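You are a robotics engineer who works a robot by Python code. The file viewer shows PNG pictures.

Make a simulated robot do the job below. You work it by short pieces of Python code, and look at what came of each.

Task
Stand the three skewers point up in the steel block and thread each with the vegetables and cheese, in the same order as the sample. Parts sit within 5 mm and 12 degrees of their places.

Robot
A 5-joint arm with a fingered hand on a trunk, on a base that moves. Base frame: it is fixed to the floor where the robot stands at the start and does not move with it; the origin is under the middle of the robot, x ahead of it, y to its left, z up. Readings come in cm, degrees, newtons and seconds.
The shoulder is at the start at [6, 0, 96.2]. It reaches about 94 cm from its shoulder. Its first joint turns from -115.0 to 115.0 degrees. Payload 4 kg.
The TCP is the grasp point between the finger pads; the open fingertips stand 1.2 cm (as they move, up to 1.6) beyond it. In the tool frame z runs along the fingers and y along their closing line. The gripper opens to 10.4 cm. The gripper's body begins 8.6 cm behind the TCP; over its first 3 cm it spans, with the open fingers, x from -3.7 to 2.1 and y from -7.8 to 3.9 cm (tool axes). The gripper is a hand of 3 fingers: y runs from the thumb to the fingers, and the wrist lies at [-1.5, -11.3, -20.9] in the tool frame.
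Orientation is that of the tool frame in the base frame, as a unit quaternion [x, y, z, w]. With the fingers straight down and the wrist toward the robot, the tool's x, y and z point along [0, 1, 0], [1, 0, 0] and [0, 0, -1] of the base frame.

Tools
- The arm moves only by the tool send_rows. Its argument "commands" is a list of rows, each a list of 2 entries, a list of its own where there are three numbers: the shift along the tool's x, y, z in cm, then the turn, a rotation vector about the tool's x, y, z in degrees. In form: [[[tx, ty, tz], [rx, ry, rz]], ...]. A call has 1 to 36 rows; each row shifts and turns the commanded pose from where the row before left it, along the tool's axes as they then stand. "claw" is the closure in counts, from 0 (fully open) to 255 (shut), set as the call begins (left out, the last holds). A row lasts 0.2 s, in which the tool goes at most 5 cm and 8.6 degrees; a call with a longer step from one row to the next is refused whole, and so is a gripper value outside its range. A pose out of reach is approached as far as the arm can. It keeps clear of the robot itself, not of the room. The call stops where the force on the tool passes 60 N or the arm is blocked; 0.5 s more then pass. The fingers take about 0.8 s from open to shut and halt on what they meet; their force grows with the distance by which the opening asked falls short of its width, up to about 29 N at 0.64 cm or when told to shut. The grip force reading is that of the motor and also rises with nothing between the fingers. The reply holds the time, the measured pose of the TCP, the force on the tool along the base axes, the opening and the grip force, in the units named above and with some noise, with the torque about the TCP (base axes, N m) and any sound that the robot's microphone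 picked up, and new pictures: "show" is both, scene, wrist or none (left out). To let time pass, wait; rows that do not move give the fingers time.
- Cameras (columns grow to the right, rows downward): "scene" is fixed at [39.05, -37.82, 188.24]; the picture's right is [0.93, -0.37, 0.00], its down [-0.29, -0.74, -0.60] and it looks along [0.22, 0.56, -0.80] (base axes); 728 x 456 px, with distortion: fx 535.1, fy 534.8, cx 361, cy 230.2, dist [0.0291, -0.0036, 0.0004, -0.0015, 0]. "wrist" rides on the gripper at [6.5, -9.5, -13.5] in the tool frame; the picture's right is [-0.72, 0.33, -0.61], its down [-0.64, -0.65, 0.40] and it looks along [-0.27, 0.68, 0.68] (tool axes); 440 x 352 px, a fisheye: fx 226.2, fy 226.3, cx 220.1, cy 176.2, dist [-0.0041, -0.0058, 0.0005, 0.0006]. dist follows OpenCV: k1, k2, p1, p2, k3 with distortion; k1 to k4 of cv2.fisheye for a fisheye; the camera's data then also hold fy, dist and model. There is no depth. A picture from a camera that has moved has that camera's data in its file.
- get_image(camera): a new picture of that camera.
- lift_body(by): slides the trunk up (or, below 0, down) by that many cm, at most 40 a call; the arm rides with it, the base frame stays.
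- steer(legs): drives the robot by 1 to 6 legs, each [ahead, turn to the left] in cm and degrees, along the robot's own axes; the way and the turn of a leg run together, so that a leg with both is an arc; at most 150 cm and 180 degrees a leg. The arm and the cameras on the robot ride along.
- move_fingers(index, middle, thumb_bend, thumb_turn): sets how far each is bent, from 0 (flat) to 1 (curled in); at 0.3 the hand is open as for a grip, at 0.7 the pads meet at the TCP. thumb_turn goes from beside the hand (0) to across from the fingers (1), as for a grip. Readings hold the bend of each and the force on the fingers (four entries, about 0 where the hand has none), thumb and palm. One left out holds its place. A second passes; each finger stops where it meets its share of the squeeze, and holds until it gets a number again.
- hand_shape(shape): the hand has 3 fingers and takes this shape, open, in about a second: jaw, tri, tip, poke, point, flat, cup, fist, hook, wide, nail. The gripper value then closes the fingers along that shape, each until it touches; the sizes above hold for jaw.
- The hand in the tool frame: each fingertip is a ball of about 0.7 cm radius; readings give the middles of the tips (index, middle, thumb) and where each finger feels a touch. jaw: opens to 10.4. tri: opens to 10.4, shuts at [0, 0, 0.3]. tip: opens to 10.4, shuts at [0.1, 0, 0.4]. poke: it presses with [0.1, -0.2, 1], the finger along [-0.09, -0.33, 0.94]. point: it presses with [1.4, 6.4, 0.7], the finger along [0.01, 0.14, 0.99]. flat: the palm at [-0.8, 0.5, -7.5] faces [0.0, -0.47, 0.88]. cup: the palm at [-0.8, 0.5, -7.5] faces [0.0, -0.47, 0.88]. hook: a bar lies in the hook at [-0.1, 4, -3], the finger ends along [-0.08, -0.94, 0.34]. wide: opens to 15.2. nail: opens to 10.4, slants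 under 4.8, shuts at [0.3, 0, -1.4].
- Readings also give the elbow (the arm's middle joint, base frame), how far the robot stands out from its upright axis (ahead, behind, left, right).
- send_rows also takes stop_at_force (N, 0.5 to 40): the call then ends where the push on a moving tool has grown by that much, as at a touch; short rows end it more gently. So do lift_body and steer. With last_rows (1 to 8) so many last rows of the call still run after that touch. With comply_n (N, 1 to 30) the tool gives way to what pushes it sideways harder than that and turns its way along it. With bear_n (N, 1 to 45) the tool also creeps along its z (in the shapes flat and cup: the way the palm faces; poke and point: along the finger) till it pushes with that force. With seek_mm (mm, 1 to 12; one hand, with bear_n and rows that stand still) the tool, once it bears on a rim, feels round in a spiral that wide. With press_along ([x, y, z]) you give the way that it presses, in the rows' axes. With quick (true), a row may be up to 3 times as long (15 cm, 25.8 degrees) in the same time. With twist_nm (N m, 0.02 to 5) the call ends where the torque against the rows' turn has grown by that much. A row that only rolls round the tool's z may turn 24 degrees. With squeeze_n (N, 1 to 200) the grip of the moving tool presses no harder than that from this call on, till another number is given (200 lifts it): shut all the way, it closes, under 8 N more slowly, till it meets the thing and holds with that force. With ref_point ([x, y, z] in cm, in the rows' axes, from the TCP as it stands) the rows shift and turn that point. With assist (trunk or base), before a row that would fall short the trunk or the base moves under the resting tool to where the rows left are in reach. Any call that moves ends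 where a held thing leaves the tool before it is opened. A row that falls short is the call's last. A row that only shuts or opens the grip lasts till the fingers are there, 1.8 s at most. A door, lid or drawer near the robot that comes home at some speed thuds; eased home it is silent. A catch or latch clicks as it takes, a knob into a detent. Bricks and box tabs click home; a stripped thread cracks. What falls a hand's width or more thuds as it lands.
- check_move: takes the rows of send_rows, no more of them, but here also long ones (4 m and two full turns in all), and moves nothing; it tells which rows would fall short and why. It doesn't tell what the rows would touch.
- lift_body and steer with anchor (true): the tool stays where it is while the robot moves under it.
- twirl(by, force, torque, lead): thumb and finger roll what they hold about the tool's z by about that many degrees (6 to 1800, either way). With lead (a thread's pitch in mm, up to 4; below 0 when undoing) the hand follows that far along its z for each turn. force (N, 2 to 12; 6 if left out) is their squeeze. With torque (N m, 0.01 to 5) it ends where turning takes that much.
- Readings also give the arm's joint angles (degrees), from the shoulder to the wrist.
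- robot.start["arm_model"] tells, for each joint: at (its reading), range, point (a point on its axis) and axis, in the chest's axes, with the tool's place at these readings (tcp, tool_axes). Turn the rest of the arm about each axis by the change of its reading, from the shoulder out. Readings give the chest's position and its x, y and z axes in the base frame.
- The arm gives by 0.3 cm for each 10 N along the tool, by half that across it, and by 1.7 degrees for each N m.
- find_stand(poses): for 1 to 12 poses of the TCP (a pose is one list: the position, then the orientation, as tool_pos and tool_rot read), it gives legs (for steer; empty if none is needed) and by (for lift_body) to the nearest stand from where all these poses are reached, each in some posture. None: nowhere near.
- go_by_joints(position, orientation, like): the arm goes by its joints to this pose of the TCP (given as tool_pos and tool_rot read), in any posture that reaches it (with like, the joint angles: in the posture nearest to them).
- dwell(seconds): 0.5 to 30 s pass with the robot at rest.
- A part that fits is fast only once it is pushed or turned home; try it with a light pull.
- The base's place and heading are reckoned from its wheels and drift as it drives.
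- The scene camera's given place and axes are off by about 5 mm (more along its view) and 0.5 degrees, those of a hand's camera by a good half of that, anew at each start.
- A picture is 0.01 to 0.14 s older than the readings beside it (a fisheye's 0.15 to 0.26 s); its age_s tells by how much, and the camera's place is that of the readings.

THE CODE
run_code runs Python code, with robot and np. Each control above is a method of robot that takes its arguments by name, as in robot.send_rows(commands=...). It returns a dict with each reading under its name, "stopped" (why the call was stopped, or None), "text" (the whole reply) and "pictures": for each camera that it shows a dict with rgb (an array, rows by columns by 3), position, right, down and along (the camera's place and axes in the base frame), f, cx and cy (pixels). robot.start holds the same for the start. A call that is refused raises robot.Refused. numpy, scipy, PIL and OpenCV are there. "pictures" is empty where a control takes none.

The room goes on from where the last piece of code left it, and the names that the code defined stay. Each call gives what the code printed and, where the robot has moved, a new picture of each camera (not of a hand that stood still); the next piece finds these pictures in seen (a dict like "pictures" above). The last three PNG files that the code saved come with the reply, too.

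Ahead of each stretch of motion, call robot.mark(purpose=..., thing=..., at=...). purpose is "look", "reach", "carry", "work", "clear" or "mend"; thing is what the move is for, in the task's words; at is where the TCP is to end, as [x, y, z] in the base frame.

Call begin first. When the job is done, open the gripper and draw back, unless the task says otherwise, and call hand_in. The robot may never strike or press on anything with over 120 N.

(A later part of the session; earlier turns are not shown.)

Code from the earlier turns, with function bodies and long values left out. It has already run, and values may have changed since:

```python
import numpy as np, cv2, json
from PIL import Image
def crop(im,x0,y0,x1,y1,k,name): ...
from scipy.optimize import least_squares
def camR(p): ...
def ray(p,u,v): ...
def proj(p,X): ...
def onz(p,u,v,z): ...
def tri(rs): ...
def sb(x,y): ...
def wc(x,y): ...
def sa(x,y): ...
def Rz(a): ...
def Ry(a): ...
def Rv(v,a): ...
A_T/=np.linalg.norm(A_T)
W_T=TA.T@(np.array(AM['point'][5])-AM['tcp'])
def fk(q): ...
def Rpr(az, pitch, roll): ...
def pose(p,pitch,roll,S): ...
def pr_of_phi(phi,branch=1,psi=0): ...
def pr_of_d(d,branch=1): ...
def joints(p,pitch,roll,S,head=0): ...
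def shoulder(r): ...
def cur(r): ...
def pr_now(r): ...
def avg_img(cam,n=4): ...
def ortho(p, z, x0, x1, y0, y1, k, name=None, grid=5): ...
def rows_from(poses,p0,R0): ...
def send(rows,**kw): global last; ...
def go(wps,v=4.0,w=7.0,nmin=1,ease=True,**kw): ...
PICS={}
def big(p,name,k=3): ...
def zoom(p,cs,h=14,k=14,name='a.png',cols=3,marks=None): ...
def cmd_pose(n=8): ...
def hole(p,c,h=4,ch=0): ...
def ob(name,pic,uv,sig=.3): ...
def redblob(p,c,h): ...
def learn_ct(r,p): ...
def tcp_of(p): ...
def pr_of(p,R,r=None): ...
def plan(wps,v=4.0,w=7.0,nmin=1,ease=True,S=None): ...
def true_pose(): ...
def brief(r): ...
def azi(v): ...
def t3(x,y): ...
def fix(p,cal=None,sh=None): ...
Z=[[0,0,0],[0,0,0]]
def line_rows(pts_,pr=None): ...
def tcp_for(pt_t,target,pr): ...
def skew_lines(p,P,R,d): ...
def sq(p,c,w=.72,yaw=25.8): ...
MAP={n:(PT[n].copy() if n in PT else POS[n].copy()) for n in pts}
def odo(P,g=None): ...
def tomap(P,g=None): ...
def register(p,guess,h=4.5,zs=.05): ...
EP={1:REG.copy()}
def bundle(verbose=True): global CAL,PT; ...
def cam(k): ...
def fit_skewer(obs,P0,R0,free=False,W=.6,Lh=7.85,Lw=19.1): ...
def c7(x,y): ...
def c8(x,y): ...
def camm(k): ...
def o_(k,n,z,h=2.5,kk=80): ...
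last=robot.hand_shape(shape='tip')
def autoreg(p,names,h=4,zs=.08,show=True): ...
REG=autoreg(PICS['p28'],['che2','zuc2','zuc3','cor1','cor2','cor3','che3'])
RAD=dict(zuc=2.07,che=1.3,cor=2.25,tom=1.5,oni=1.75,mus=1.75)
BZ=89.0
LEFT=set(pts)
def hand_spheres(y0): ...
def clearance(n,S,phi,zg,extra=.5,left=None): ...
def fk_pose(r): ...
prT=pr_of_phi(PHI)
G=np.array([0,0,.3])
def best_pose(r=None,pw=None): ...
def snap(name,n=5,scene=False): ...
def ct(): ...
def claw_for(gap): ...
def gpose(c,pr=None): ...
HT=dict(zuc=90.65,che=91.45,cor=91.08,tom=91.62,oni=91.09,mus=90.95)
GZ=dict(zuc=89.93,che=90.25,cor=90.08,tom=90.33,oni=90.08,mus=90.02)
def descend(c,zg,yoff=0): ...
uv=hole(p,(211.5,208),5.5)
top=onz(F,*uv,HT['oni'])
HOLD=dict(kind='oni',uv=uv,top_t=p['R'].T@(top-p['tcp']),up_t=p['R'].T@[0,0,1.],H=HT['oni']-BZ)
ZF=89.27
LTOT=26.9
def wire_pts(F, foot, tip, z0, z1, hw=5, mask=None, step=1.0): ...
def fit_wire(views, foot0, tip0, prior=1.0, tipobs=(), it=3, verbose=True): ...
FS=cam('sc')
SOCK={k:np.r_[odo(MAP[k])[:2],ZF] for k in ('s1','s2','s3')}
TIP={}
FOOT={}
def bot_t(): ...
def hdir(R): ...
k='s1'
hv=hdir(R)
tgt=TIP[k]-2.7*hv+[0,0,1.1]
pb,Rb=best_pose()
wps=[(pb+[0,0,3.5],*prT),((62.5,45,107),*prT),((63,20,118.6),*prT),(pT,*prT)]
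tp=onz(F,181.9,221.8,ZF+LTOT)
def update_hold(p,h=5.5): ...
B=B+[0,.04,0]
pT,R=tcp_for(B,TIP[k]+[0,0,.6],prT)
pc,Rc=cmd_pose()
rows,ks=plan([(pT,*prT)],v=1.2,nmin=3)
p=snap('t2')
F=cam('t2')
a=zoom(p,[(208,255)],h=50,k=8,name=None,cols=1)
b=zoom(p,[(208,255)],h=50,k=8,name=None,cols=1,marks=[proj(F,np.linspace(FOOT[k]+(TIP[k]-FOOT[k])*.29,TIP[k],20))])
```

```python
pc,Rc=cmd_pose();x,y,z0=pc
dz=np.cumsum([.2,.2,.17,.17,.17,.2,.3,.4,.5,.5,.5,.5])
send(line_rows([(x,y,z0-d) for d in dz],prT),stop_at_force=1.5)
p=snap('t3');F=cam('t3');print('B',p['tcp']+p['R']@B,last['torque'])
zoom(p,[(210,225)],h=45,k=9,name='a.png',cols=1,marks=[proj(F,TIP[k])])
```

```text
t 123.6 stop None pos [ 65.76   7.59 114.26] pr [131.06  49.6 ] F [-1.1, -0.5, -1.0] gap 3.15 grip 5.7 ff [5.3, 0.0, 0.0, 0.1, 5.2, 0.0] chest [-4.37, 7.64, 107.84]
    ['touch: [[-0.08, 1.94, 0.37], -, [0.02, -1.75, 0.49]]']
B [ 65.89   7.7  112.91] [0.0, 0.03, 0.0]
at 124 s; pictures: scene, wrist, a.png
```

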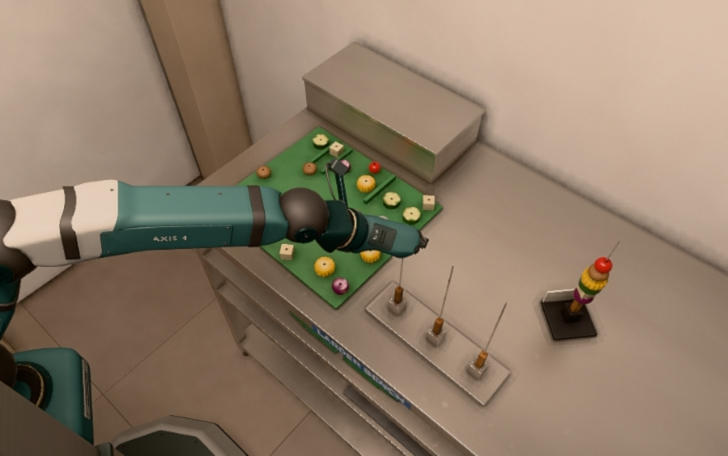

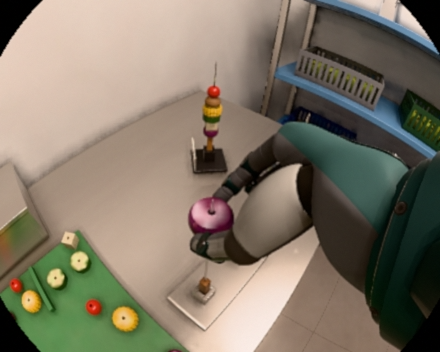

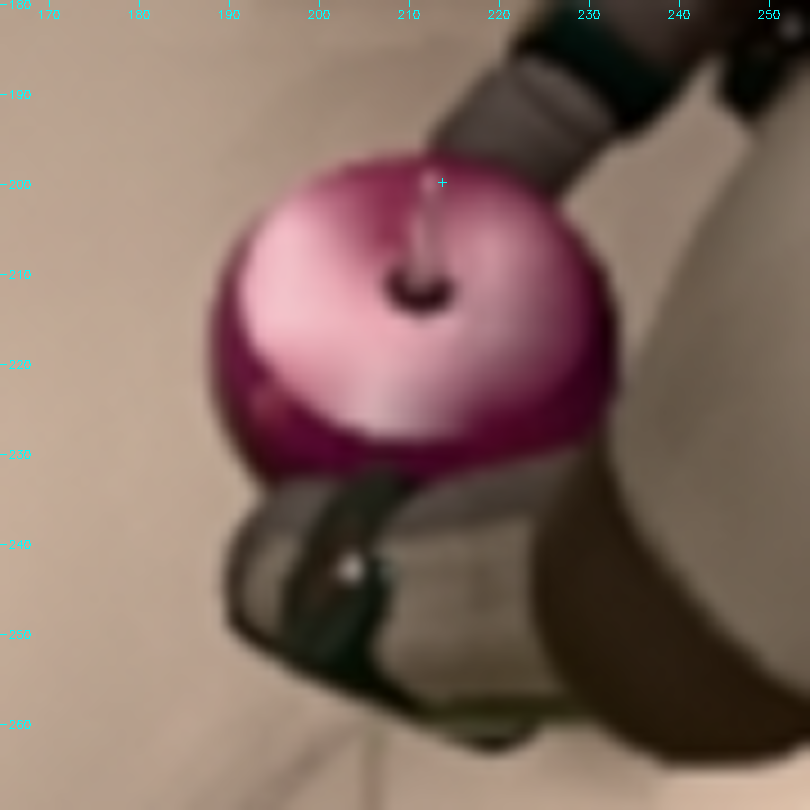

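```python
def body_spheres(y0):
    H=hand_spheres(y0).tolist()
    H+=[(-.5,y,z,2.3) for y,z in [(2,-8.5),(0,-10),(-2,-10),(-3,-12),(-5,-11)]]+[tuple(W_T+A_T*t)+(4.,) for t in (0,3,6,8)]
    c=ct()[0];a=np.array([1.5,-7,-15.]);H+=[tuple(c-1.3*ct()[1][:,2])+(2.4,)]+[tuple(a+(c-a)*t)+(1.2,) for t in (.2,.5,.8)]
    return np.array(H)
STACK={k:[] for k in SOCK}
def wire_clear(p,R,y0=3.,own=None):
    H=body_spheres(y0);W=p+H[:,:3]@R.T;out={}
    for k in SOCK:
        top=ZF+7.85+sum(HT[m]-BZ for m in STACK[k]);d=np.linalg.norm(W[:,:2]-TIP[k][:2],axis=1)
        c=np.hypot(d,np.clip(W[:,2]-TIP[k][2],0,None))-.15-H[:,3]
        if k!=own and STACK[k]: c=np.minimum(c,np.hypot(np.clip(d-2.3,0,None),np.clip(W[:,2]-top,0,None))-H[:,3])
        out[k]=round(float(c.min()),1)
    return out
for z in (112,105,98.4): print(z,wire_clear(np.r_[p['tcp'][:2],z],p['R'],own='s1'))
def seat_z(k): return ZF+7.85+sum(HT[m]-BZ for m in STACK[k])
zb=(p['tcp']+p['R']@B)[2];pc,Rc=cmd_pose();D=zb-seat_z(k)
dz=list(np.linspace(0,D-.9,9)[1:])+list(D+np.array([-.55,-.3,-.15,0,.12,.24,.36,.48]))
send(line_rows([(x,y,pc[2]-d) for d in dz],prT),stop_at_force=2)
p=snap('t4',scene=True);print('B',p['tcp']+p['R']@B,last['torque']);big(p,'a.png')
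```

```text
112 {'s1': 2.0, 's2': 3.5, 's3': 13.5}
105 {'s1': 2.0, 's2': 3.5, 's3': 13.5}
98.4 {'s1': 2.0, 's2': 3.5, 's3': 13.5}
t 131.4 stop stopped in row 15: the force on the tool changed by as much as was asked; the commanded pose now lies on the row's line, as far along as the tool got pos [65.79  7.48 98.63] pr [131.04  49.49] F [-1.2, 0.0, 0.4] gap 3.08 grip 5.8 ff [5.3, 0.0, 0.0, 0.0, 5.3, 0.0] chest [-4.38, 7.63, 107.84]
    ['touch: [[-0.1, 1.87, 0.43], -, [-0.01, -1.76, 0.41]]', "stopped in row 15: the force on the tool changed by as much as was asked; the commanded pose now lies on the row's line, as far along as the tool got"]
B [65.9   7.62 97.24] [-0.01, -0.01, -0.02]
at 131 s; pictures: scene, wrist, a.png
```

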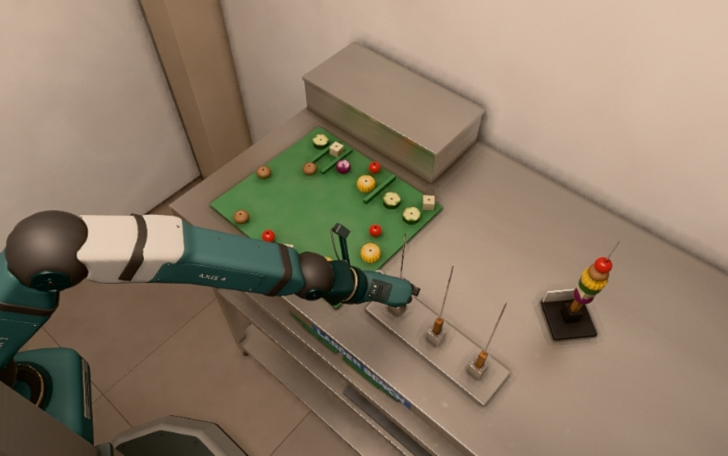

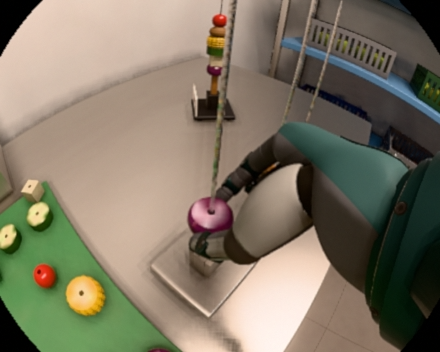

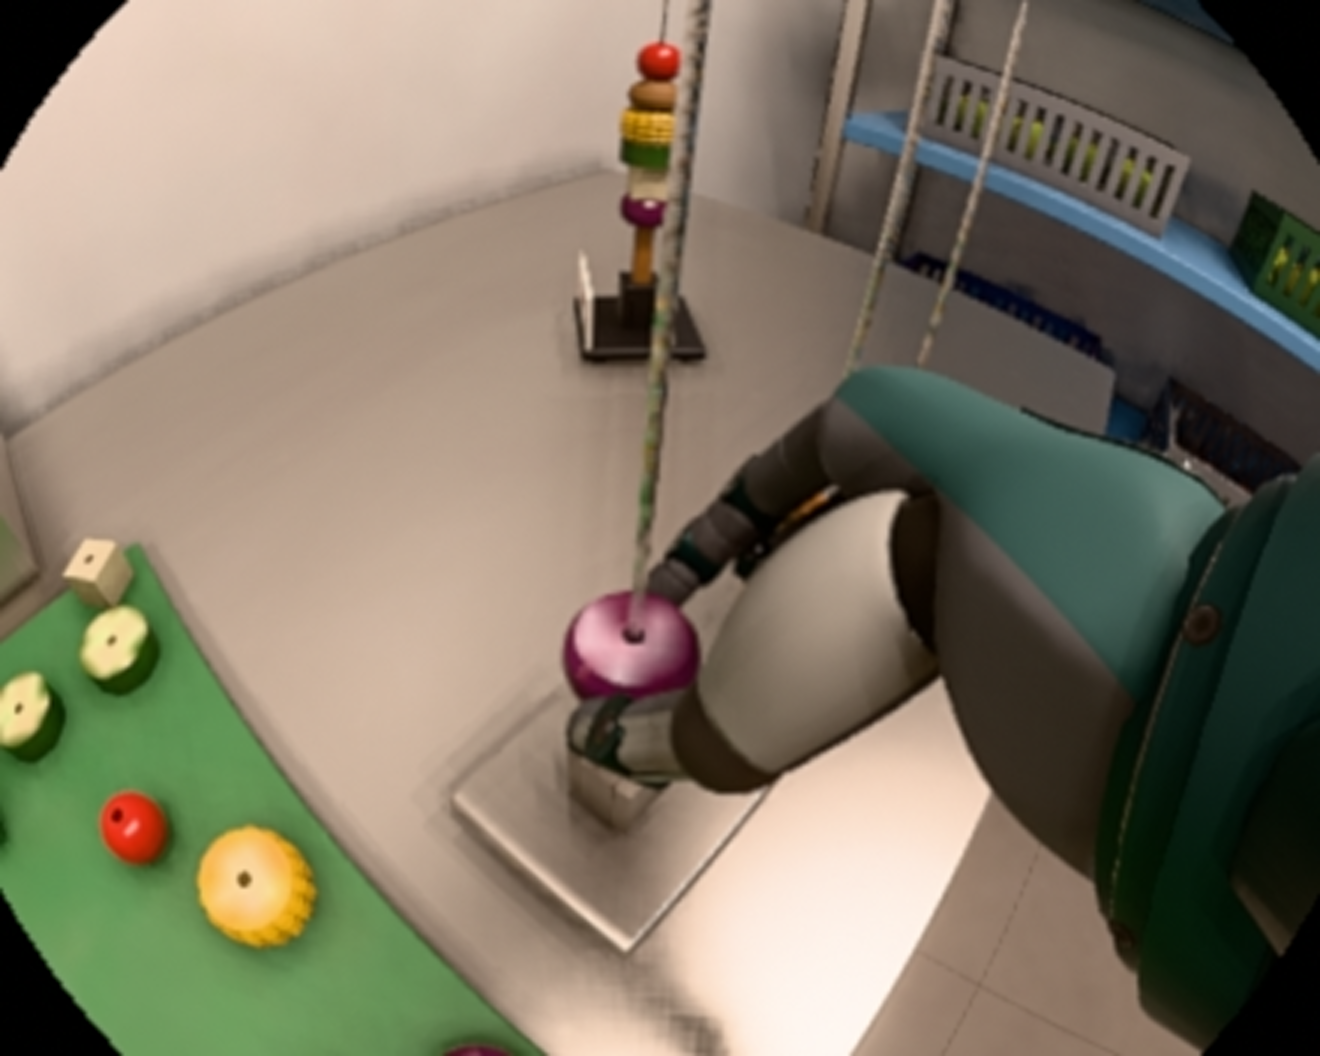

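```python
GAP=dict(zuc=5.1,che=3.8,cor=5.5,tom=4.1,oni=4.6,mus=4.6)
def path_clear(ks,y0,pr_own=None):
    S=shoulder(last);out=[]
    for a,b in zip(ks,ks[1:]):
        for t in (0,.5):
            q=a+(b-a)*t;p_,R,_=pose(q[:3],q[3],q[4],S);out.append(list(wire_clear(p_,R,y0).values()))
    return np.array(out)
def hover_of(n): c=odo(MAP[n]);return gpose((c[0],c[1],93.1))
def leave_plan(k,n):
    pb,Rb=best_pose();hv=hdir(Rb);rad=(pb-shoulder(last))*[1,1,0];rad/=np.linalg.norm(rad);lf=np.array([-rad[1],rad[0],0])
    a=pb-2.2*hv-.4*rad+[0,0,1.2];b=pb-6.3*rad-1.8*lf+[0,0,2.5];h=hover_of(n)
    s1=np.r_[TIP['s1'][:2],0];r1=(s1-shoulder(last))*[1,1,0];r1/=np.linalg.norm(r1);l1=np.array([-r1[1],r1[0],0])
    c=s1-8.5*r1+4*l1;c[2]=max(97,min(b[2]-2,103));wps=[a,b]
    if k!='s1':
        c0=s1-9*r1-5*l1;c0[2]=b[2];
        if (c0-b)@l1>2: wps.append(c0)
    if (h-s1)@r1>-9:
        wps.append(c);e=s1-7*r1+11*l1;e[2]=max(96.5,c[2]-3)
        if np.linalg.norm((e-h)[:2])>6: wps.append(e)
    d=(wps[-1]-h)*[1,1,0];L=np.linalg.norm(d);wps+=[h+d/L*min(2.5,L*.3)+[0,0,2.],h]
    return plan([(w,*prT) for w in wps],v=4.3)
def release(k):
    kind=HOLD['kind'];STACK[k].append(kind);pb,Rb=best_pose()
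    robot.mark(purpose='clear',thing=NAME[kind],at=(pb-3*hdir(Rb)).round(1).tolist())
    send([Z],claw=claw_for(2*RAD[kind]+1.5))
NAME=dict(zuc='zucchini slice',che='cheese cube',cor='corn',tom='tomato',oni='onion',mus='mushroom')
LEFT.discard('oni1');release('s1')
rows,ks=leave_plan('s1','che3');print(ks[:,:3],path_clear(ks,3.2)[:,:2].T)
```

```text
t 132.6 stop None pos [65.81  7.48 98.59] pr [131.06  49.49] F [-0.1, 0.1, 0.2] gap 5.11 grip 0.1 ff [0.0, 0.0, 0.0, 0.0, 0.0, 0.0] chest [-4.38, 7.63, 107.84]
    ['mean force: [-0.03, -0.24, 0.27]']
[[ 64.4    6.08  99.54]
 [ 60.65   6.1  100.88]
 [ 57.18   7.68 100.86]
 [ 55.27  11.12 100.16]
 [ 53.96  14.81  99.31]
 [ 52.88  18.53  98.33]
 [ 51.84  22.23  97.2 ]
 [ 50.67  25.81  95.83]
 [ 49.67  28.16  94.29]
 [ 49.25  29.1   93.35]] [[ 0.7  1.   2.1  2.8  3.9  4.4  5.1  5.7  6.7  7.7  8.8 10.2 11.7 13.4 15.1 16.4 17.6 18.1]
 [ 3.1  4.7  6.5  8.3 10.2 11.7 13.3 14.8 16.4 18.1 19.8 21.5 23.3 25.1 26.8 27.9 29.1 29.5]]
at 133 s; pictures: scene, wrist
```

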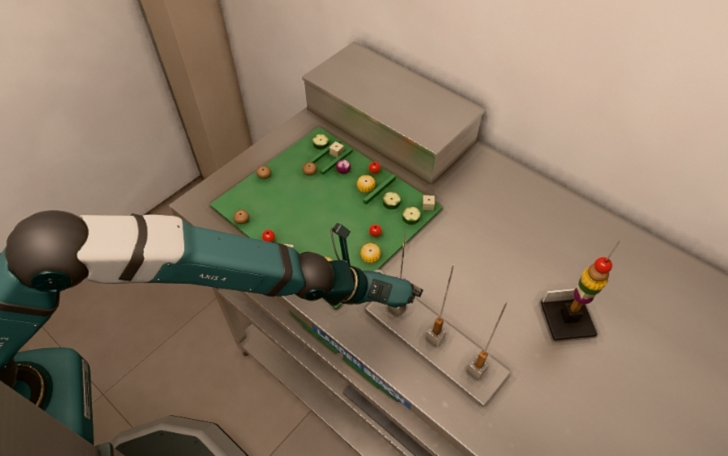

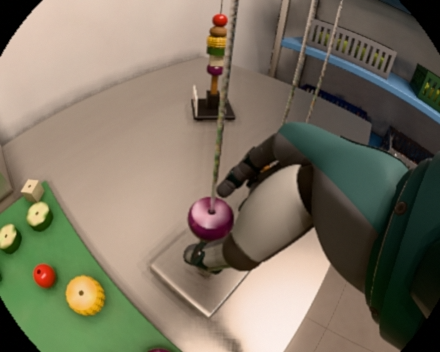

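```python
def scene_tip(k,show=None):
    PICS['sc']=avg_img('scene',8);FS=cam('sc');z0=seat_z(k)+(2.5 if STACK[k] else 1.2)
    U,zz,cen,I=wire_pts(FS,FOOT[k],TIP[k],z0,115.3,5)
    print('scene wire offsets px: n',len(cen),'upper',np.median(cen[zz>110]).round(2) if (zz>110).any() else None,'lower',np.median(cen[zz<=110]).round(2) if (zz<=110).any() else None)
    return PICS['sc']
def at_hover(n,rows):
    c=odo(MAP[n]);robot.mark(purpose='reach',thing=NAME[n[:3]],at=[round(float(c[0]),1),round(float(c[1]),1),90.3])
    send(rows+[Z,Z])
    p=snap('h_'+n);F=fix(p);uv=hole(p,proj(F,np.r_[c[:2],HT[n[:3]]]),5);c2=onz(F,*uv,HT[n[:3]]);print('hole',uv,c2,'map',c)
    return p,c2,uv
SREF={k:PICS['sc'] for k in SOCK}
p,c,uv=at_hover('che3',rows)
sc=scene_tip('s1')
a=zoom(p,[(210,225)],h=40,k=8,name=None,cols=1,marks=[uv]);q=proj(cam('sc'),TIP['s1'])+[-3,32]
b=np.hstack([zoom(x,[q],h=40,k=8,name=None,cols=1)[:,160:480] for x in (SREF['s1'],sc)]);Image.fromarray(np.hstack([a,b])).save('a.png')
```

```text
t 135.1 stop None pos [49.22 29.18 93.37] pr [130.56  49.47] F [-0.1, 0.0, 0.6] gap 5.13 grip 0.1 ff [0.1, 0.1, 0.0, 0.1, 0.0, 0.0] chest [-4.38, 7.63, 107.84]
    ['mean force: [0.17, 0.32, 0.34]']
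hole [209.72 228.45] [49.24 29.38 91.45] map [49.32 29.26 91.52]
scene wire offsets px: n 18 upper -0.17 lower -0.24
at 135 s; pictures: scene, wrist, a.png
```

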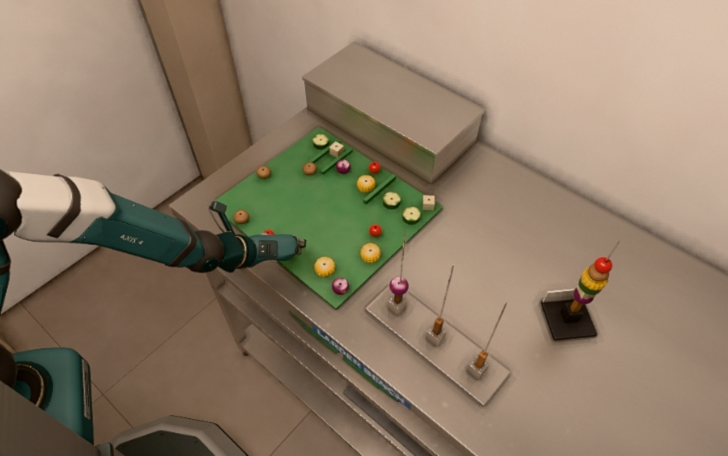

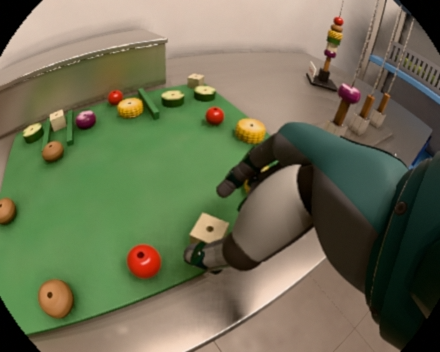

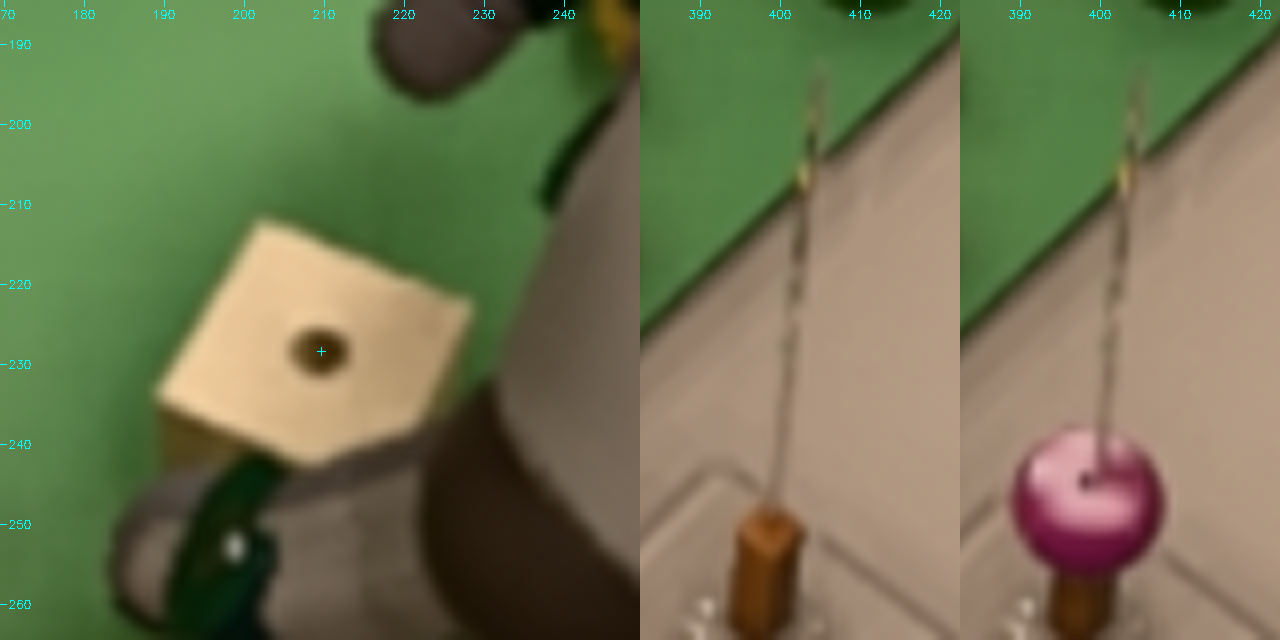

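```python
SX=MAP['stom'][:2]
Fm=camm('S');bc=[onz(Fm,*sb(*q),89.3) for q in [(818,476),(986,460),(765,326)]];print('base yaw',azi(bc[1]-bc[0]),azi(bc[2]-bc[0]))
def cube_lines(F,c,z0,z1,w,yaw):
    Q=[np.r_[c,0]+Rz(yaw)@[a*w,b*w,0] for a,b in [(-1,-1),(1,-1),(1,1),(-1,1)]]
    return [proj(F,[q+[0,0,z0],q+[0,0,z1]]) for q in Q]
yaw=azi(bc[1]-bc[0]);tl=[];t2=[]
for kk in ('p8','p1','p19','t4'):
    F=fix(PICS[kk]) if kk=='t4' else camm(kk) if kk!='p19' else fix(PICS[kk])
    cc=odo(np.r_[SX,0])[:2] if kk=='t4' else odo(np.r_[SX,0],EP[2])[:2] if kk=='p19' else SX
    q=proj(F,np.r_[cc,100]);tl.append(zoom(PICS[kk],[q],h=16,k=12,name=None,cols=1));t2.append(zoom(PICS[kk],[q],h=16,k=12,name=None,cols=1,marks=cube_lines(F,cc,99.3,101.7,1.3,yaw)))
Image.fromarray(np.vstack([np.hstack(tl),np.hstack(t2)])).save('a.png')
```

```text
base yaw -15.485755967332087 74.51201288749046
at 135 s; pictures: a.png
```

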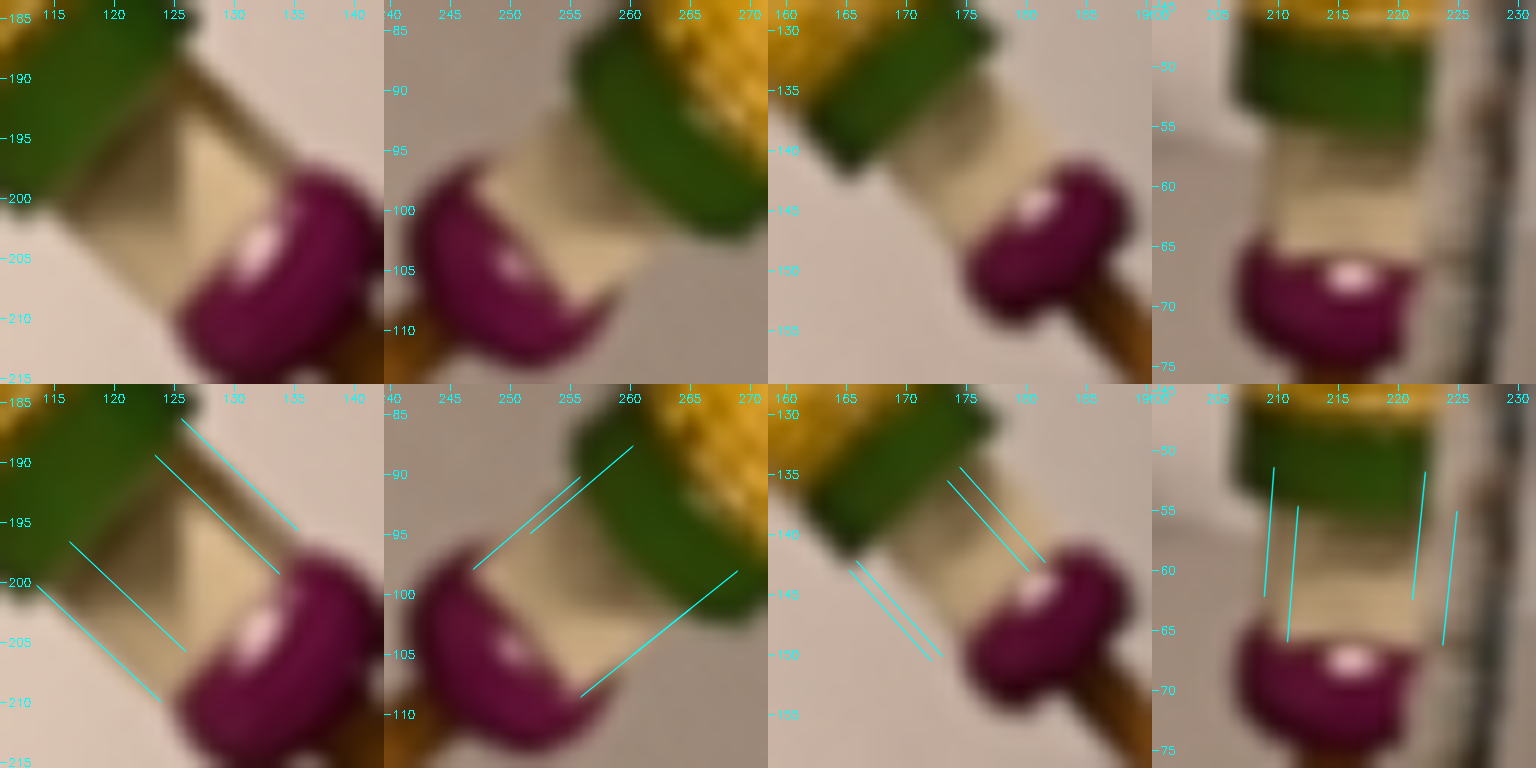

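```python
def descend(c,zg,yoff=0,claw=None):
    pc,Rc=cmd_pose();pb,Rb=best_pose();off=pc-pb
    t=gpose((c[0],c[1],zg))+Rb[:,1]*yoff+off*[.5,.5,0]
    zs=np.array([.84,.66,.48,.3,.14,.04,0])*(pc[2]-t[2])+t[2]
    f=[.7,1,1,1,1,1,1];kw={} if claw is None else dict(claw=claw)
    return send(line_rows([(pc[0]+(t[0]-pc[0])*a,pc[1]+(t[1]-pc[1])*a,z) for z,a in zip(zs,f)],prT),stop_at_force=2.5,**kw)
def pick(n,c,yoff=0,gap=None):
    global HOLD
    kind=n[:3];r=descend(c,GZ[kind],yoff,claw_for(gap or GAP[kind]))
    if r['stopped'] or max(r['finger forces'])>.6: print('TOUCH on the way down');return None
    send([Z],claw=255,squeeze_n=6)
    p=snap('g_'+n);F=fix(p);uv=hole(p,proj(F,np.r_[(p['tcp']+p['R']@G)[:2],HT[kind]]),5.5);top=onz(F,*uv,HT[kind])
    HOLD=dict(kind=kind,name=n,uv=uv,top_t=p['R'].T@(top-p['tcp']),up_t=p['R'].T@[0,0,1.],H=HT[kind]-BZ);LEFT.discard(n)
    T=np.array(last['fingertips']);print('hole',uv,'top in tool',HOLD['top_t'],'bottom',bot_t(),'tips',T[0],T[2],'mid',(T[0]+T[2])/2)
    zoom(p,[(210,220)],h=45,k=8,name='a.png',cols=1,marks=[uv]);return p
TIP['s1']=np.array([65.97,7.68,ZF+LTOT])
p=pick('che3',c)
```

```text
t 136.8 stop None pos [49.16 29.1  90.53] pr [130.67  49.32] F [0.4, 0.1, 0.9] gap 3.93 grip 0.0 ff [0.0, 0.0, 0.0, 0.0, 0.0, 0.0] chest [-4.38, 7.64, 107.84]
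t 138.3 stop None pos [49.16 29.09 90.54] pr [130.67  49.32] F [0.4, 0.5, 0.1] gap 2.34 grip 6.1 ff [5.2, 0.0, 0.0, 0.0, 5.2, 0.0] chest [-4.38, 7.64, 107.84]
    ['mean force: [0.21, -0.06, 0.08]', 'touch: [[0.13, 1.28, 0.39], -, [0.0, -1.23, 0.37]]']
hole [211.98 208.78] top in tool [ 0.69 -0.06 -0.68] bottom [-0.72 -0.07  1.32] tips [-0.02  1.77  0.41] [-0.03 -1.8   0.32] mid [-0.03 -0.02  0.36]
at 138 s; pictures: scene, wrist, a.png
```

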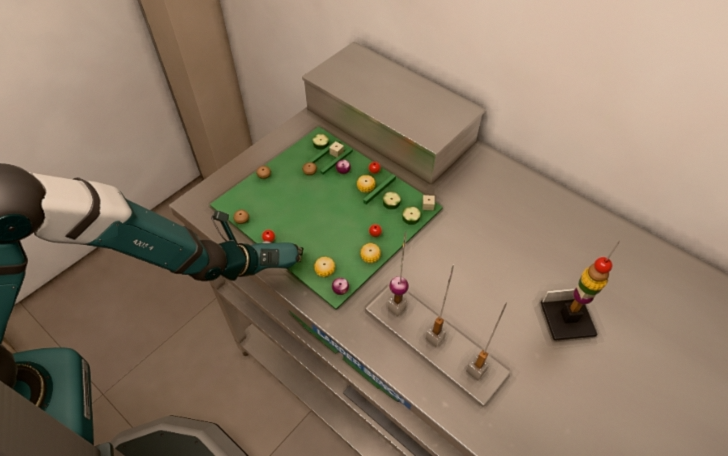

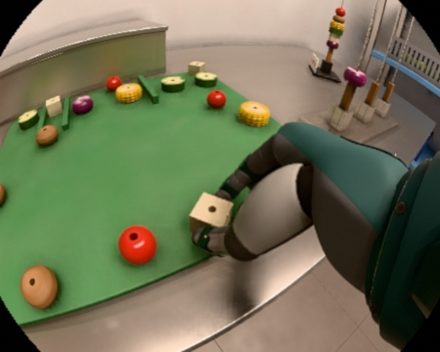

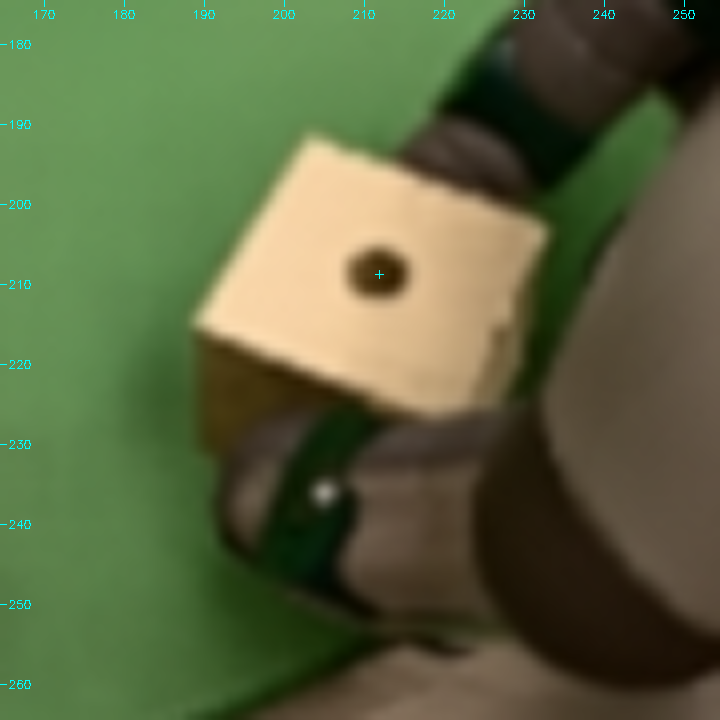

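```python
def carry(k,offh=0.,dz=.6,name=None):
    B=bot_t()+[0,.04,0];pb,Rb=best_pose();_,R=tcp_for(B,TIP[k],prT)
    Q,R=tcp_for(B,TIP[k]-offh*hdir(R)+[0,0,dz],prT);d=(pb-Q)*[1,1,0];L=np.linalg.norm(d);d/=L
    back=(shoulder(last)-Q)*[1,1,0];back/=np.linalg.norm(back)
    for bulge in (0,2,4,6,8,11):
        near=min(.45*L,6+(0 if k=='s1' else 8 if k=='s2' else 14))
        m=Q+d*near+back*bulge*.8+[0,0,1.6];mid=(pb+m)/2+d*(L-near)*.17+back*bulge*.7;mid[2]=pb[2]+.62*(m[2]-pb[2])
        rows,ks=plan([(pb+[0,0,3.5],*prT),(mid,*prT),(m,*prT),(Q+d*1.5+[0,0,.8],*prT),(Q,*prT)],v=4.3)
        cl=path_clear(ks[:-1],RAD[HOLD['kind']]+.7).min();pcs=[np.hypot(max(np.linalg.norm(q[:2]-TIP[j][:2])-2.4,0),max(q[2]-1.5-TIP[j][2],0)) for q in ks[:-2] for j in TIP]
        if cl>1.2 and min(pcs)>1.2: break
    print('bulge',bulge,'clear',cl,round(min(pcs),1),'rows',len(rows));chk=robot.check_move(commands=rows)['text']
    if 'every row' not in chk or cl<=1.2: print(chk,ks[:,:3]);return None
    robot.mark(purpose='carry',thing=NAME[HOLD['kind']],at=[round(float(TIP[k][0]),1),round(float(TIP[k][1]),1),round(seat_z(k)+1.4,1)])
    send(rows+[Z,Z]);return look(k)
def look(k):
    p=snap('t_'+HOLD['name'],8);F=fix(p);update_hold(p);B=bot_t()+[0,.04,0];Bw=p['tcp']+p['R']@B;e=TIP[k]-Bw;hv=hdir(p['R'])
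    print('B',Bw,'tip-B',e,'along h %.2f y %.2f'%(e@hv,e@p['R'][:,1]))
    L=np.linspace(FOOT[k]+(TIP[k]-FOOT[k])*(seat_z(k)-ZF)/LTOT,TIP[k],20)
    a=zoom(p,[(208,248)],h=56,k=7,name=None,cols=1)[:,100:-100];b=zoom(p,[(208,248)],h=56,k=7,name=None,cols=1,marks=[proj(F,L),proj(F,L[0]),HOLD['uv']])[:,100:-100]
    Image.fromarray(np.hstack([a,b])).save('a.png');return p
p=carry('s1')
```

```text
bulge 0 clear 2.1 2.8 rows 12
t 141.4 stop None pos [ 65.98   7.7  118.05] pr [130.89  49.66] F [0.4, 0.5, -0.3] gap 2.43 grip 6.2 ff [5.2, 0.0, 0.0, 0.0, 5.3, 0.0] chest [-4.36, 7.63, 107.84]
    ['mean force: [-0.3, 0.23, -0.52]', 'touch: [[0.06, 1.44, 0.39], -, [0.07, -1.16, 0.26]]']
hole moved [ 0.02 -0.39] top in tool [ 0.7  -0.03 -0.67]
B [ 66.13   7.78 116.5 ] tip-B [-0.16 -0.1  -0.33] along h -0.18 y -0.04
at 141 s; pictures: scene, wrist, a.png
```

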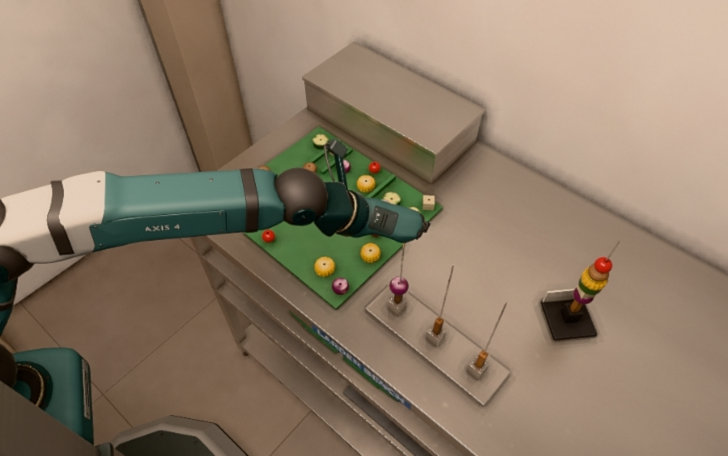

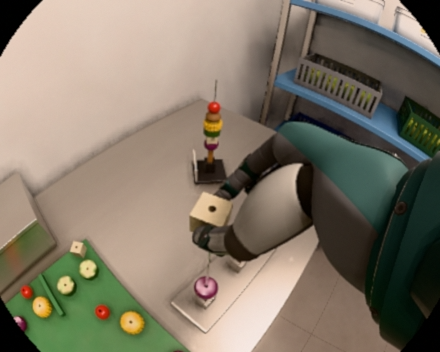

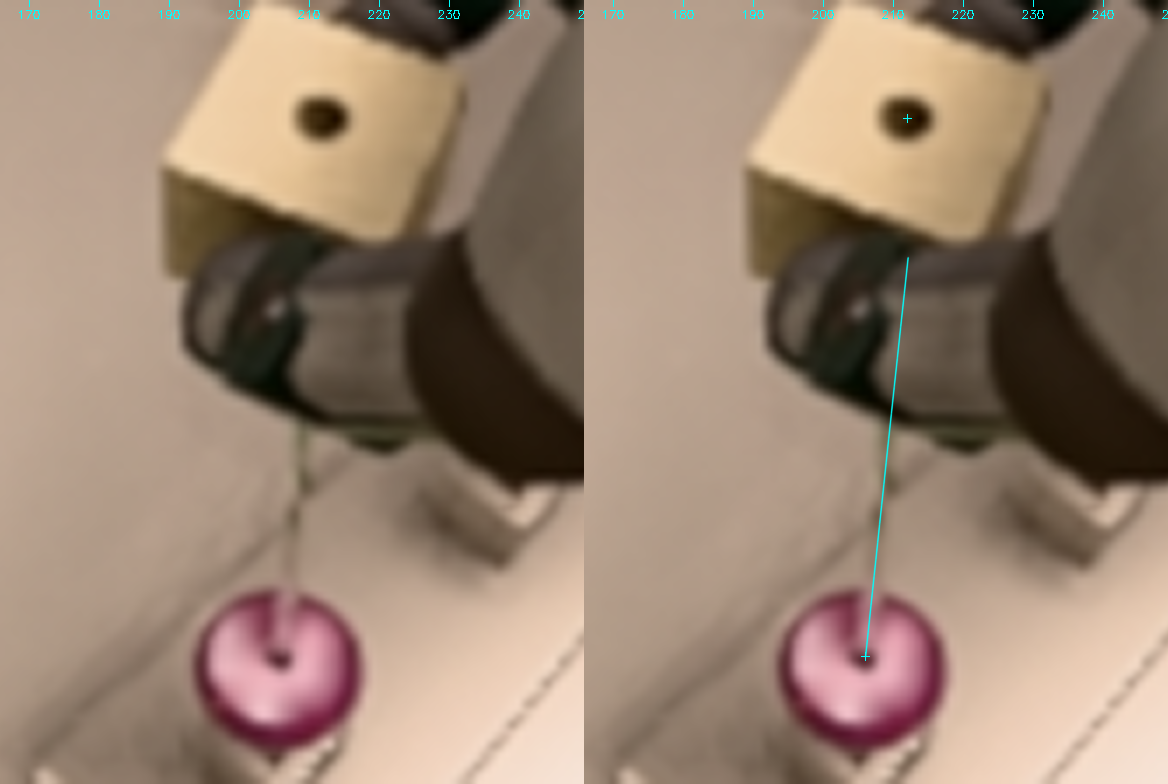

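```python
def thread(k,p,extra=(0,0)):
    B=bot_t()+[0,.04,0];Bw=p['tcp']+p['R']@B;e=(TIP[k]-Bw)[:2]+extra;pc,Rc=cmd_pose();off=(pc+Rc@B-Bw)
    rad=(pc-shoulder(last))[:2];rad/=np.linalg.norm(rad)
    xy=pc[:2]+e-.5*(off[:2]@rad)*rad
    print('cmd-best',off,'move',xy-pc[:2])
    zt=pc[2]-(Bw[2]-TIP[k][2]);zs=pc[2]-(Bw[2]-seat_z(k));z1=min(pc[2]-.03,zt+.3)
    Zs=[z1,zt+.14,zt-.02,zt-.18,zt-.36,zt-.6,zt-1.0]+list(np.linspace(zt-1,zs+.9,7)[1:])+list(zs+np.array([.55,.32,.16,.03,-.1,-.22,-.34,-.46,-.6]))
    foot=FOOT[k][:2];lean=(foot-TIP[k][:2])/LTOT
    P=[np.r_[xy+lean*max(zt-z,0),z] for z in Zs]
    send(line_rows(P,prT),stop_at_force=2)
    q=snap('s_'+HOLD['name']);Bw=q['tcp']+q['R']@B;print('B',Bw,'seat',round(seat_z(k),2),last['torque'])
    zoom(q,[(210,215)],h=50,k=8,name='a.png',cols=1);return q,abs(Bw[2]-seat_z(k))<.5
q,ok=thread('s1',p)
```

```text
cmd-best [-0.12 -0.12  0.28] move [-0.1 -0.1]
t 151.2 stop stopped in row 22: the force on the tool changed by as much as was asked; the commanded pose now lies on the row's line, as far along as the tool got pos [ 65.76   7.45 100.77] pr [130.81  49.4 ] F [0.5, -0.1, 0.3] gap 2.47 grip 6.3 ff [5.4, 0.1, 0.0, 0.1, 5.4, 0.1] chest [-4.39, 7.63, 107.84]
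    ['touch: [[0.05, 1.37, 0.38], -, [0.0, -1.17, 0.2]]', "stopped in row 22: the force on the tool changed by as much as was asked; the commanded pose now lies on the row's line, as far along as the tool got"]
B [65.91  7.45 99.19] seat 99.21 [-0.02, -0.03, -0.01]
at 151 s; pictures: scene, wrist, a.png
```

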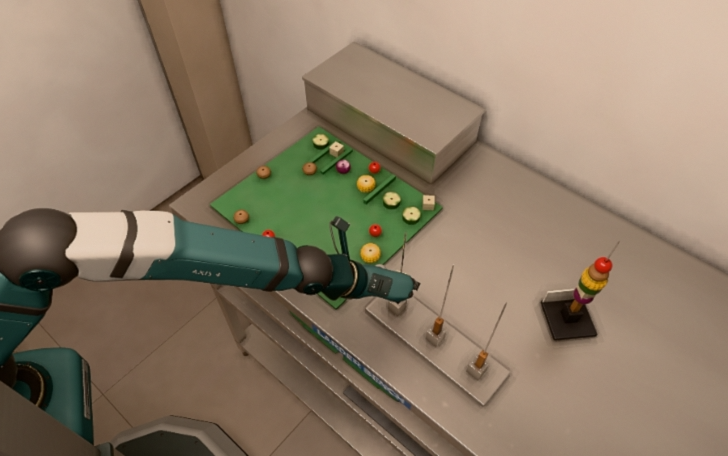

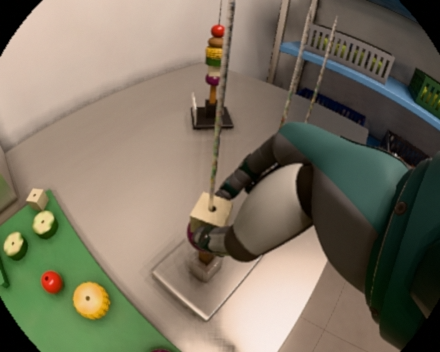

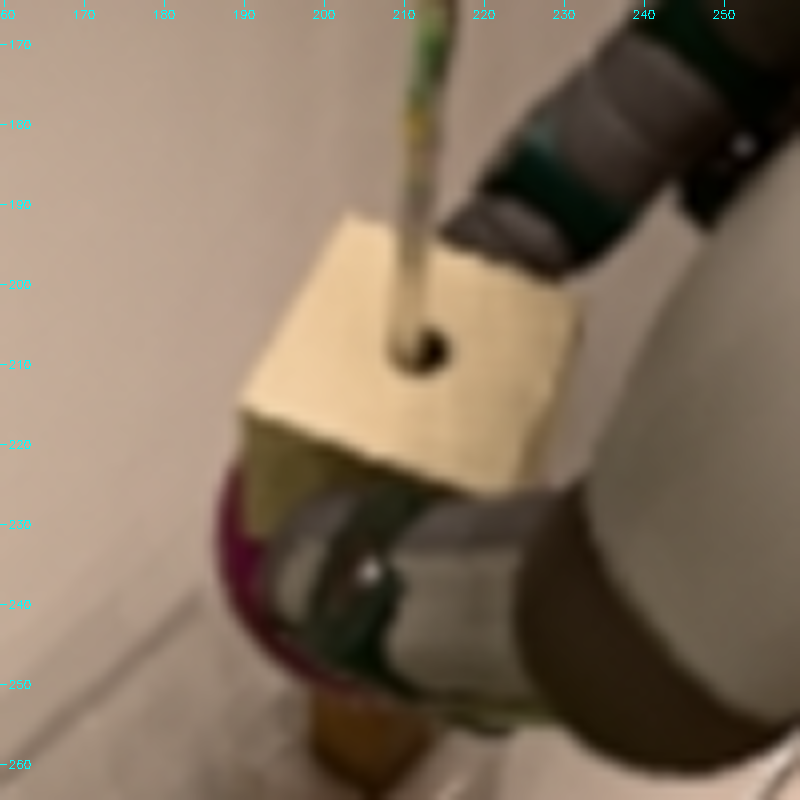

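```python
F=fix(q);zt=seat_z('s1')+2.45
cs=[onz(F,*u,zt) for u in [(203,190.8),(232.8,201.8),(189.3,215.2)]];print(azi(cs[0]-cs[2]),azi(cs[0]-cs[1]),'pads',azi(q['R'][:,1]),'handle',25.8+REG[3])
def cube_yaw(p,c,zt,yaw0,w=1.29):
    # heading of the cube's top face by its edges' contrast
    F=fix(p);g=cv2.cvtColor(p['rgb'],cv2.COLOR_RGB2LAB).astype(np.float32);best=[]
    t=np.linspace(-.8,.8,13)
    def score(x):
        s_=0
        for a in range(4):
            Q=Rz(x[2]+90*a);I=[]
            for dw in (-.1,.1):
                uv=np.atleast_2d(proj(F,np.r_[x[:2],zt]+np.c_[np.full(13,w+dw),t*w,np.zeros(13)]@Q.T)).astype(np.float32)
                I.append(cv2.remap(g,uv[None,:,0],uv[None,:,1],cv2.INTER_LINEAR)[0])
            s_+=np.minimum(np.linalg.norm(I[0]-I[1],axis=1),50).mean()
        return -s_
    from scipy.optimize import minimize
    rs=[minimize(score,np.r_[c[:2],y0],method='Nelder-Mead',options=dict(initial_simplex=np.r_[c[:2],y0]+np.array([[0,0,0],[.1,0,0],[0,.1,0],[0,0,5]]))) for y0 in yaw0+np.arange(-45,45,10)]
    r=min(rs,key=lambda r:r.fun);return r.x,r.fun
print(cube_yaw(q,q['tcp']+q['R']@HOLD['top_t'],zt,0))
```

```text
-46.33158257395139 41.75621019046706 pads -45.43997733149977 handle 24.327911748983936
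(array([65.89,  7.52, 43.91]), np.float64(-171.0966033935547))
at 151 s; pictures: none, as the robot has not moved
```

```python
def square_up(k,turn,delta=.35):
    # turn<0: clockwise by the index; turn>0: by the thumb
    pc,Rc=cmd_pose();pb,Rb=best_pose();yv=Rb[:,1]*[1,1,0];yv/=np.linalg.norm(yv);hv=hdir(Rb);T=np.array(last['fingertips'])
    sg=1 if turn<0 else -1;ball=pb+Rb@(T[0] if turn<0 else T[2]);c=np.r_[WIRE_AT,ball[2]];b0=np.array([(ball-c)@yv*sg,(ball-c)@hv])
    a=np.radians(abs(turn));n=np.array([np.cos(a),-np.sin(a)]);t=np.array([-np.sin(a),-np.cos(a)]);ex=(2.0-delta)*n+1.3*t
    way=[b0,np.array([2.3,-.8])]
    for f in (np.radians(20),np.radians(32)):
        if a>f+.1: way.append((2.0-delta)*np.array([np.cos(f),-np.sin(f)])+1.25*np.array([-np.sin(f),-np.cos(f)]))
    way+=[ex,ex+1.2*t+.15*n];way=np.array(way);sarc=np.r_[0,np.cumsum(np.linalg.norm(np.diff(way,axis=0),axis=1))]
    ss=np.linspace(0,sarc[-1],int(np.ceil(sarc[-1]/.45))+1)[1:];Wy=np.c_[np.interp(ss,sarc,way[:,0]),np.interp(ss,sarc,way[:,1])]-b0;print(b0,way[1:].tolist())
    return send(line_rows([pc+w[0]*sg*yv+w[1]*hv+[0,0,.05] for w in Wy],prT)+[Z],stop_at_force=2)
WIRE_AT=(q['tcp']+q['R']@HOLD['top_t'])[:2]
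release('s1')
square_up('s1',-19.6)
q=snap('n1',scene=True);print(cube_yaw(q,WIRE_AT,zt,0));zoom(q,[(190,200)],h=50,k=8,name='a.png',cols=1)
```

```text
t 152.4 stop None pos [ 65.78   7.45 100.73] pr [130.83  49.39] F [0.6, 0.6, 0.0] gap 4.29 grip 0.0 ff [0.0, 0.0, 0.1, 0.0, 0.0, 0.0] chest [-4.38, 7.63, 107.84]
    ['mean force: [-0.21, -0.17, 0.28]']
[2.83 0.11] [[2.3, -0.8], [1.1183077564237078, -1.7781697787114066], [0.8570744906414962, -2.9589564575187004]]
t 154.8 stop None pos [ 62.22   6.63 100.8 ] pr [130.72  48.95] F [-0.9, 0.0, 0.3] gap 4.36 grip 0.0 ff [0.0, 0.0, 0.0, 0.0, 0.0, 0.1] chest [-4.37, 7.64, 107.84]
(array([65.8 ,  7.66, 38.75]), np.float64(-178.31790161132812))
at 155 s; pictures: scene, wrist, a.png
```

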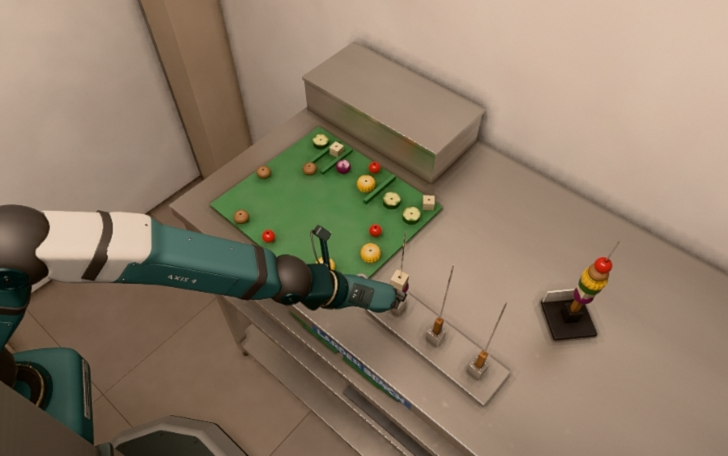

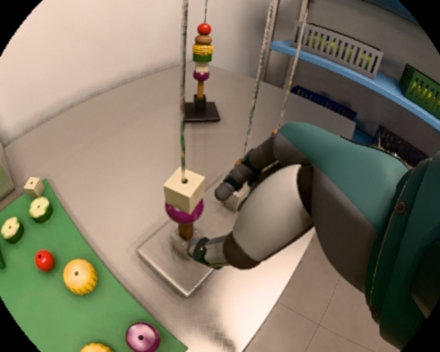

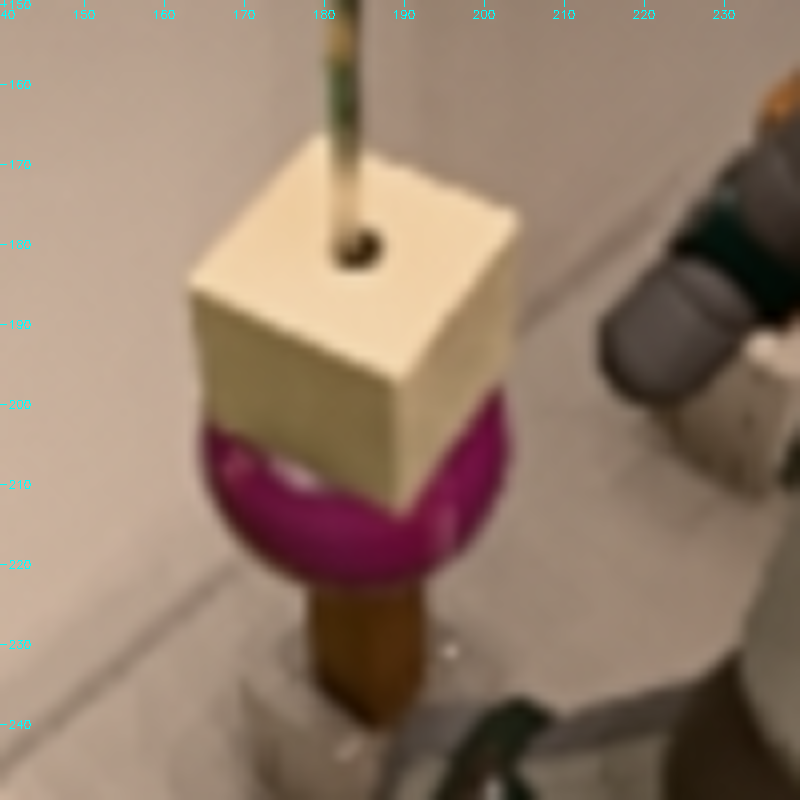

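```python
def square_up(k,normal,delta=.68,pre=()):
    # normal: wanted heading of the swept face against the pinch line; below 0 clockwise by the index
    pc,Rc=cmd_pose();pb,Rb=best_pose();yv=Rb[:,1]*[1,1,0];yv/=np.linalg.norm(yv);hv=hdir(Rb);T=np.array(last['fingertips'])
    sg=1 if normal<0 else -1;ball=pb+Rb@(T[0] if normal<0 else T[2]);c=np.r_[WIRE_AT,ball[2]];b0=np.array([(ball-c)@yv*sg,(ball-c)@hv])
    def on(a,d,u): a=np.radians(a);return d*np.array([np.cos(a),-np.sin(a)])+u*np.array([-np.sin(a),-np.cos(a)])
    a=abs(normal);way=[b0]+[np.array(w) for w in pre]+[np.array([2.25,-.85])]
    for f in (12,24):
        if a>f+5: way.append(on(f,2-delta,1.15))
    way+=[on(a,2-delta,1.3),on(a,2.15-delta,2.5)];way=np.array(way);sarc=np.r_[0,np.cumsum(np.linalg.norm(np.diff(way,axis=0),axis=1))]
    ss=np.linspace(0,sarc[-1],int(np.ceil(sarc[-1]/.45))+1)[1:];Wy=np.c_[np.interp(ss,sarc,way[:,0]),np.interp(ss,sarc,way[:,1])]-b0;print(b0,way[1:].round(2).tolist())
    return send(line_rows([pc+w[0]*sg*yv+w[1]*hv for w in Wy],prT)+[Z],stop_at_force=2)
robot.mark(purpose='work',thing='cheese cube',at=[62.0,6.8,100.8])
nrm=(25.8+REG[3]-90)-azi(q['R'][:,1]);print(nrm)
square_up('s1',nrm,pre=[(2.3,-2.1)])
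q=snap('n2',scene=True);print(cube_yaw(q,WIRE_AT,zt,0));zoom(q,[(190,200)],h=50,k=8,name='a.png',cols=1)
```

```text
-19.41320038925209
[ 0.89 -3.01] [[2.3, -2.1], [2.25, -0.85], [1.05, -1.4], [0.81, -1.66], [0.56, -2.85]]
t 158.1 stop None pos [ 62.12   7.1  100.78] pr [130.7   49.24] F [-0.4, -0.2, 0.4] gap 4.36 grip 0.1 ff [0.0, 0.0, 0.1, 0.0, 0.0, 0.0] chest [-4.37, 7.63, 107.84]
(array([65.77,  7.86, 19.3 ]), np.float64(-179.48663330078125))
at 158 s; pictures: scene, wrist, a.png
```

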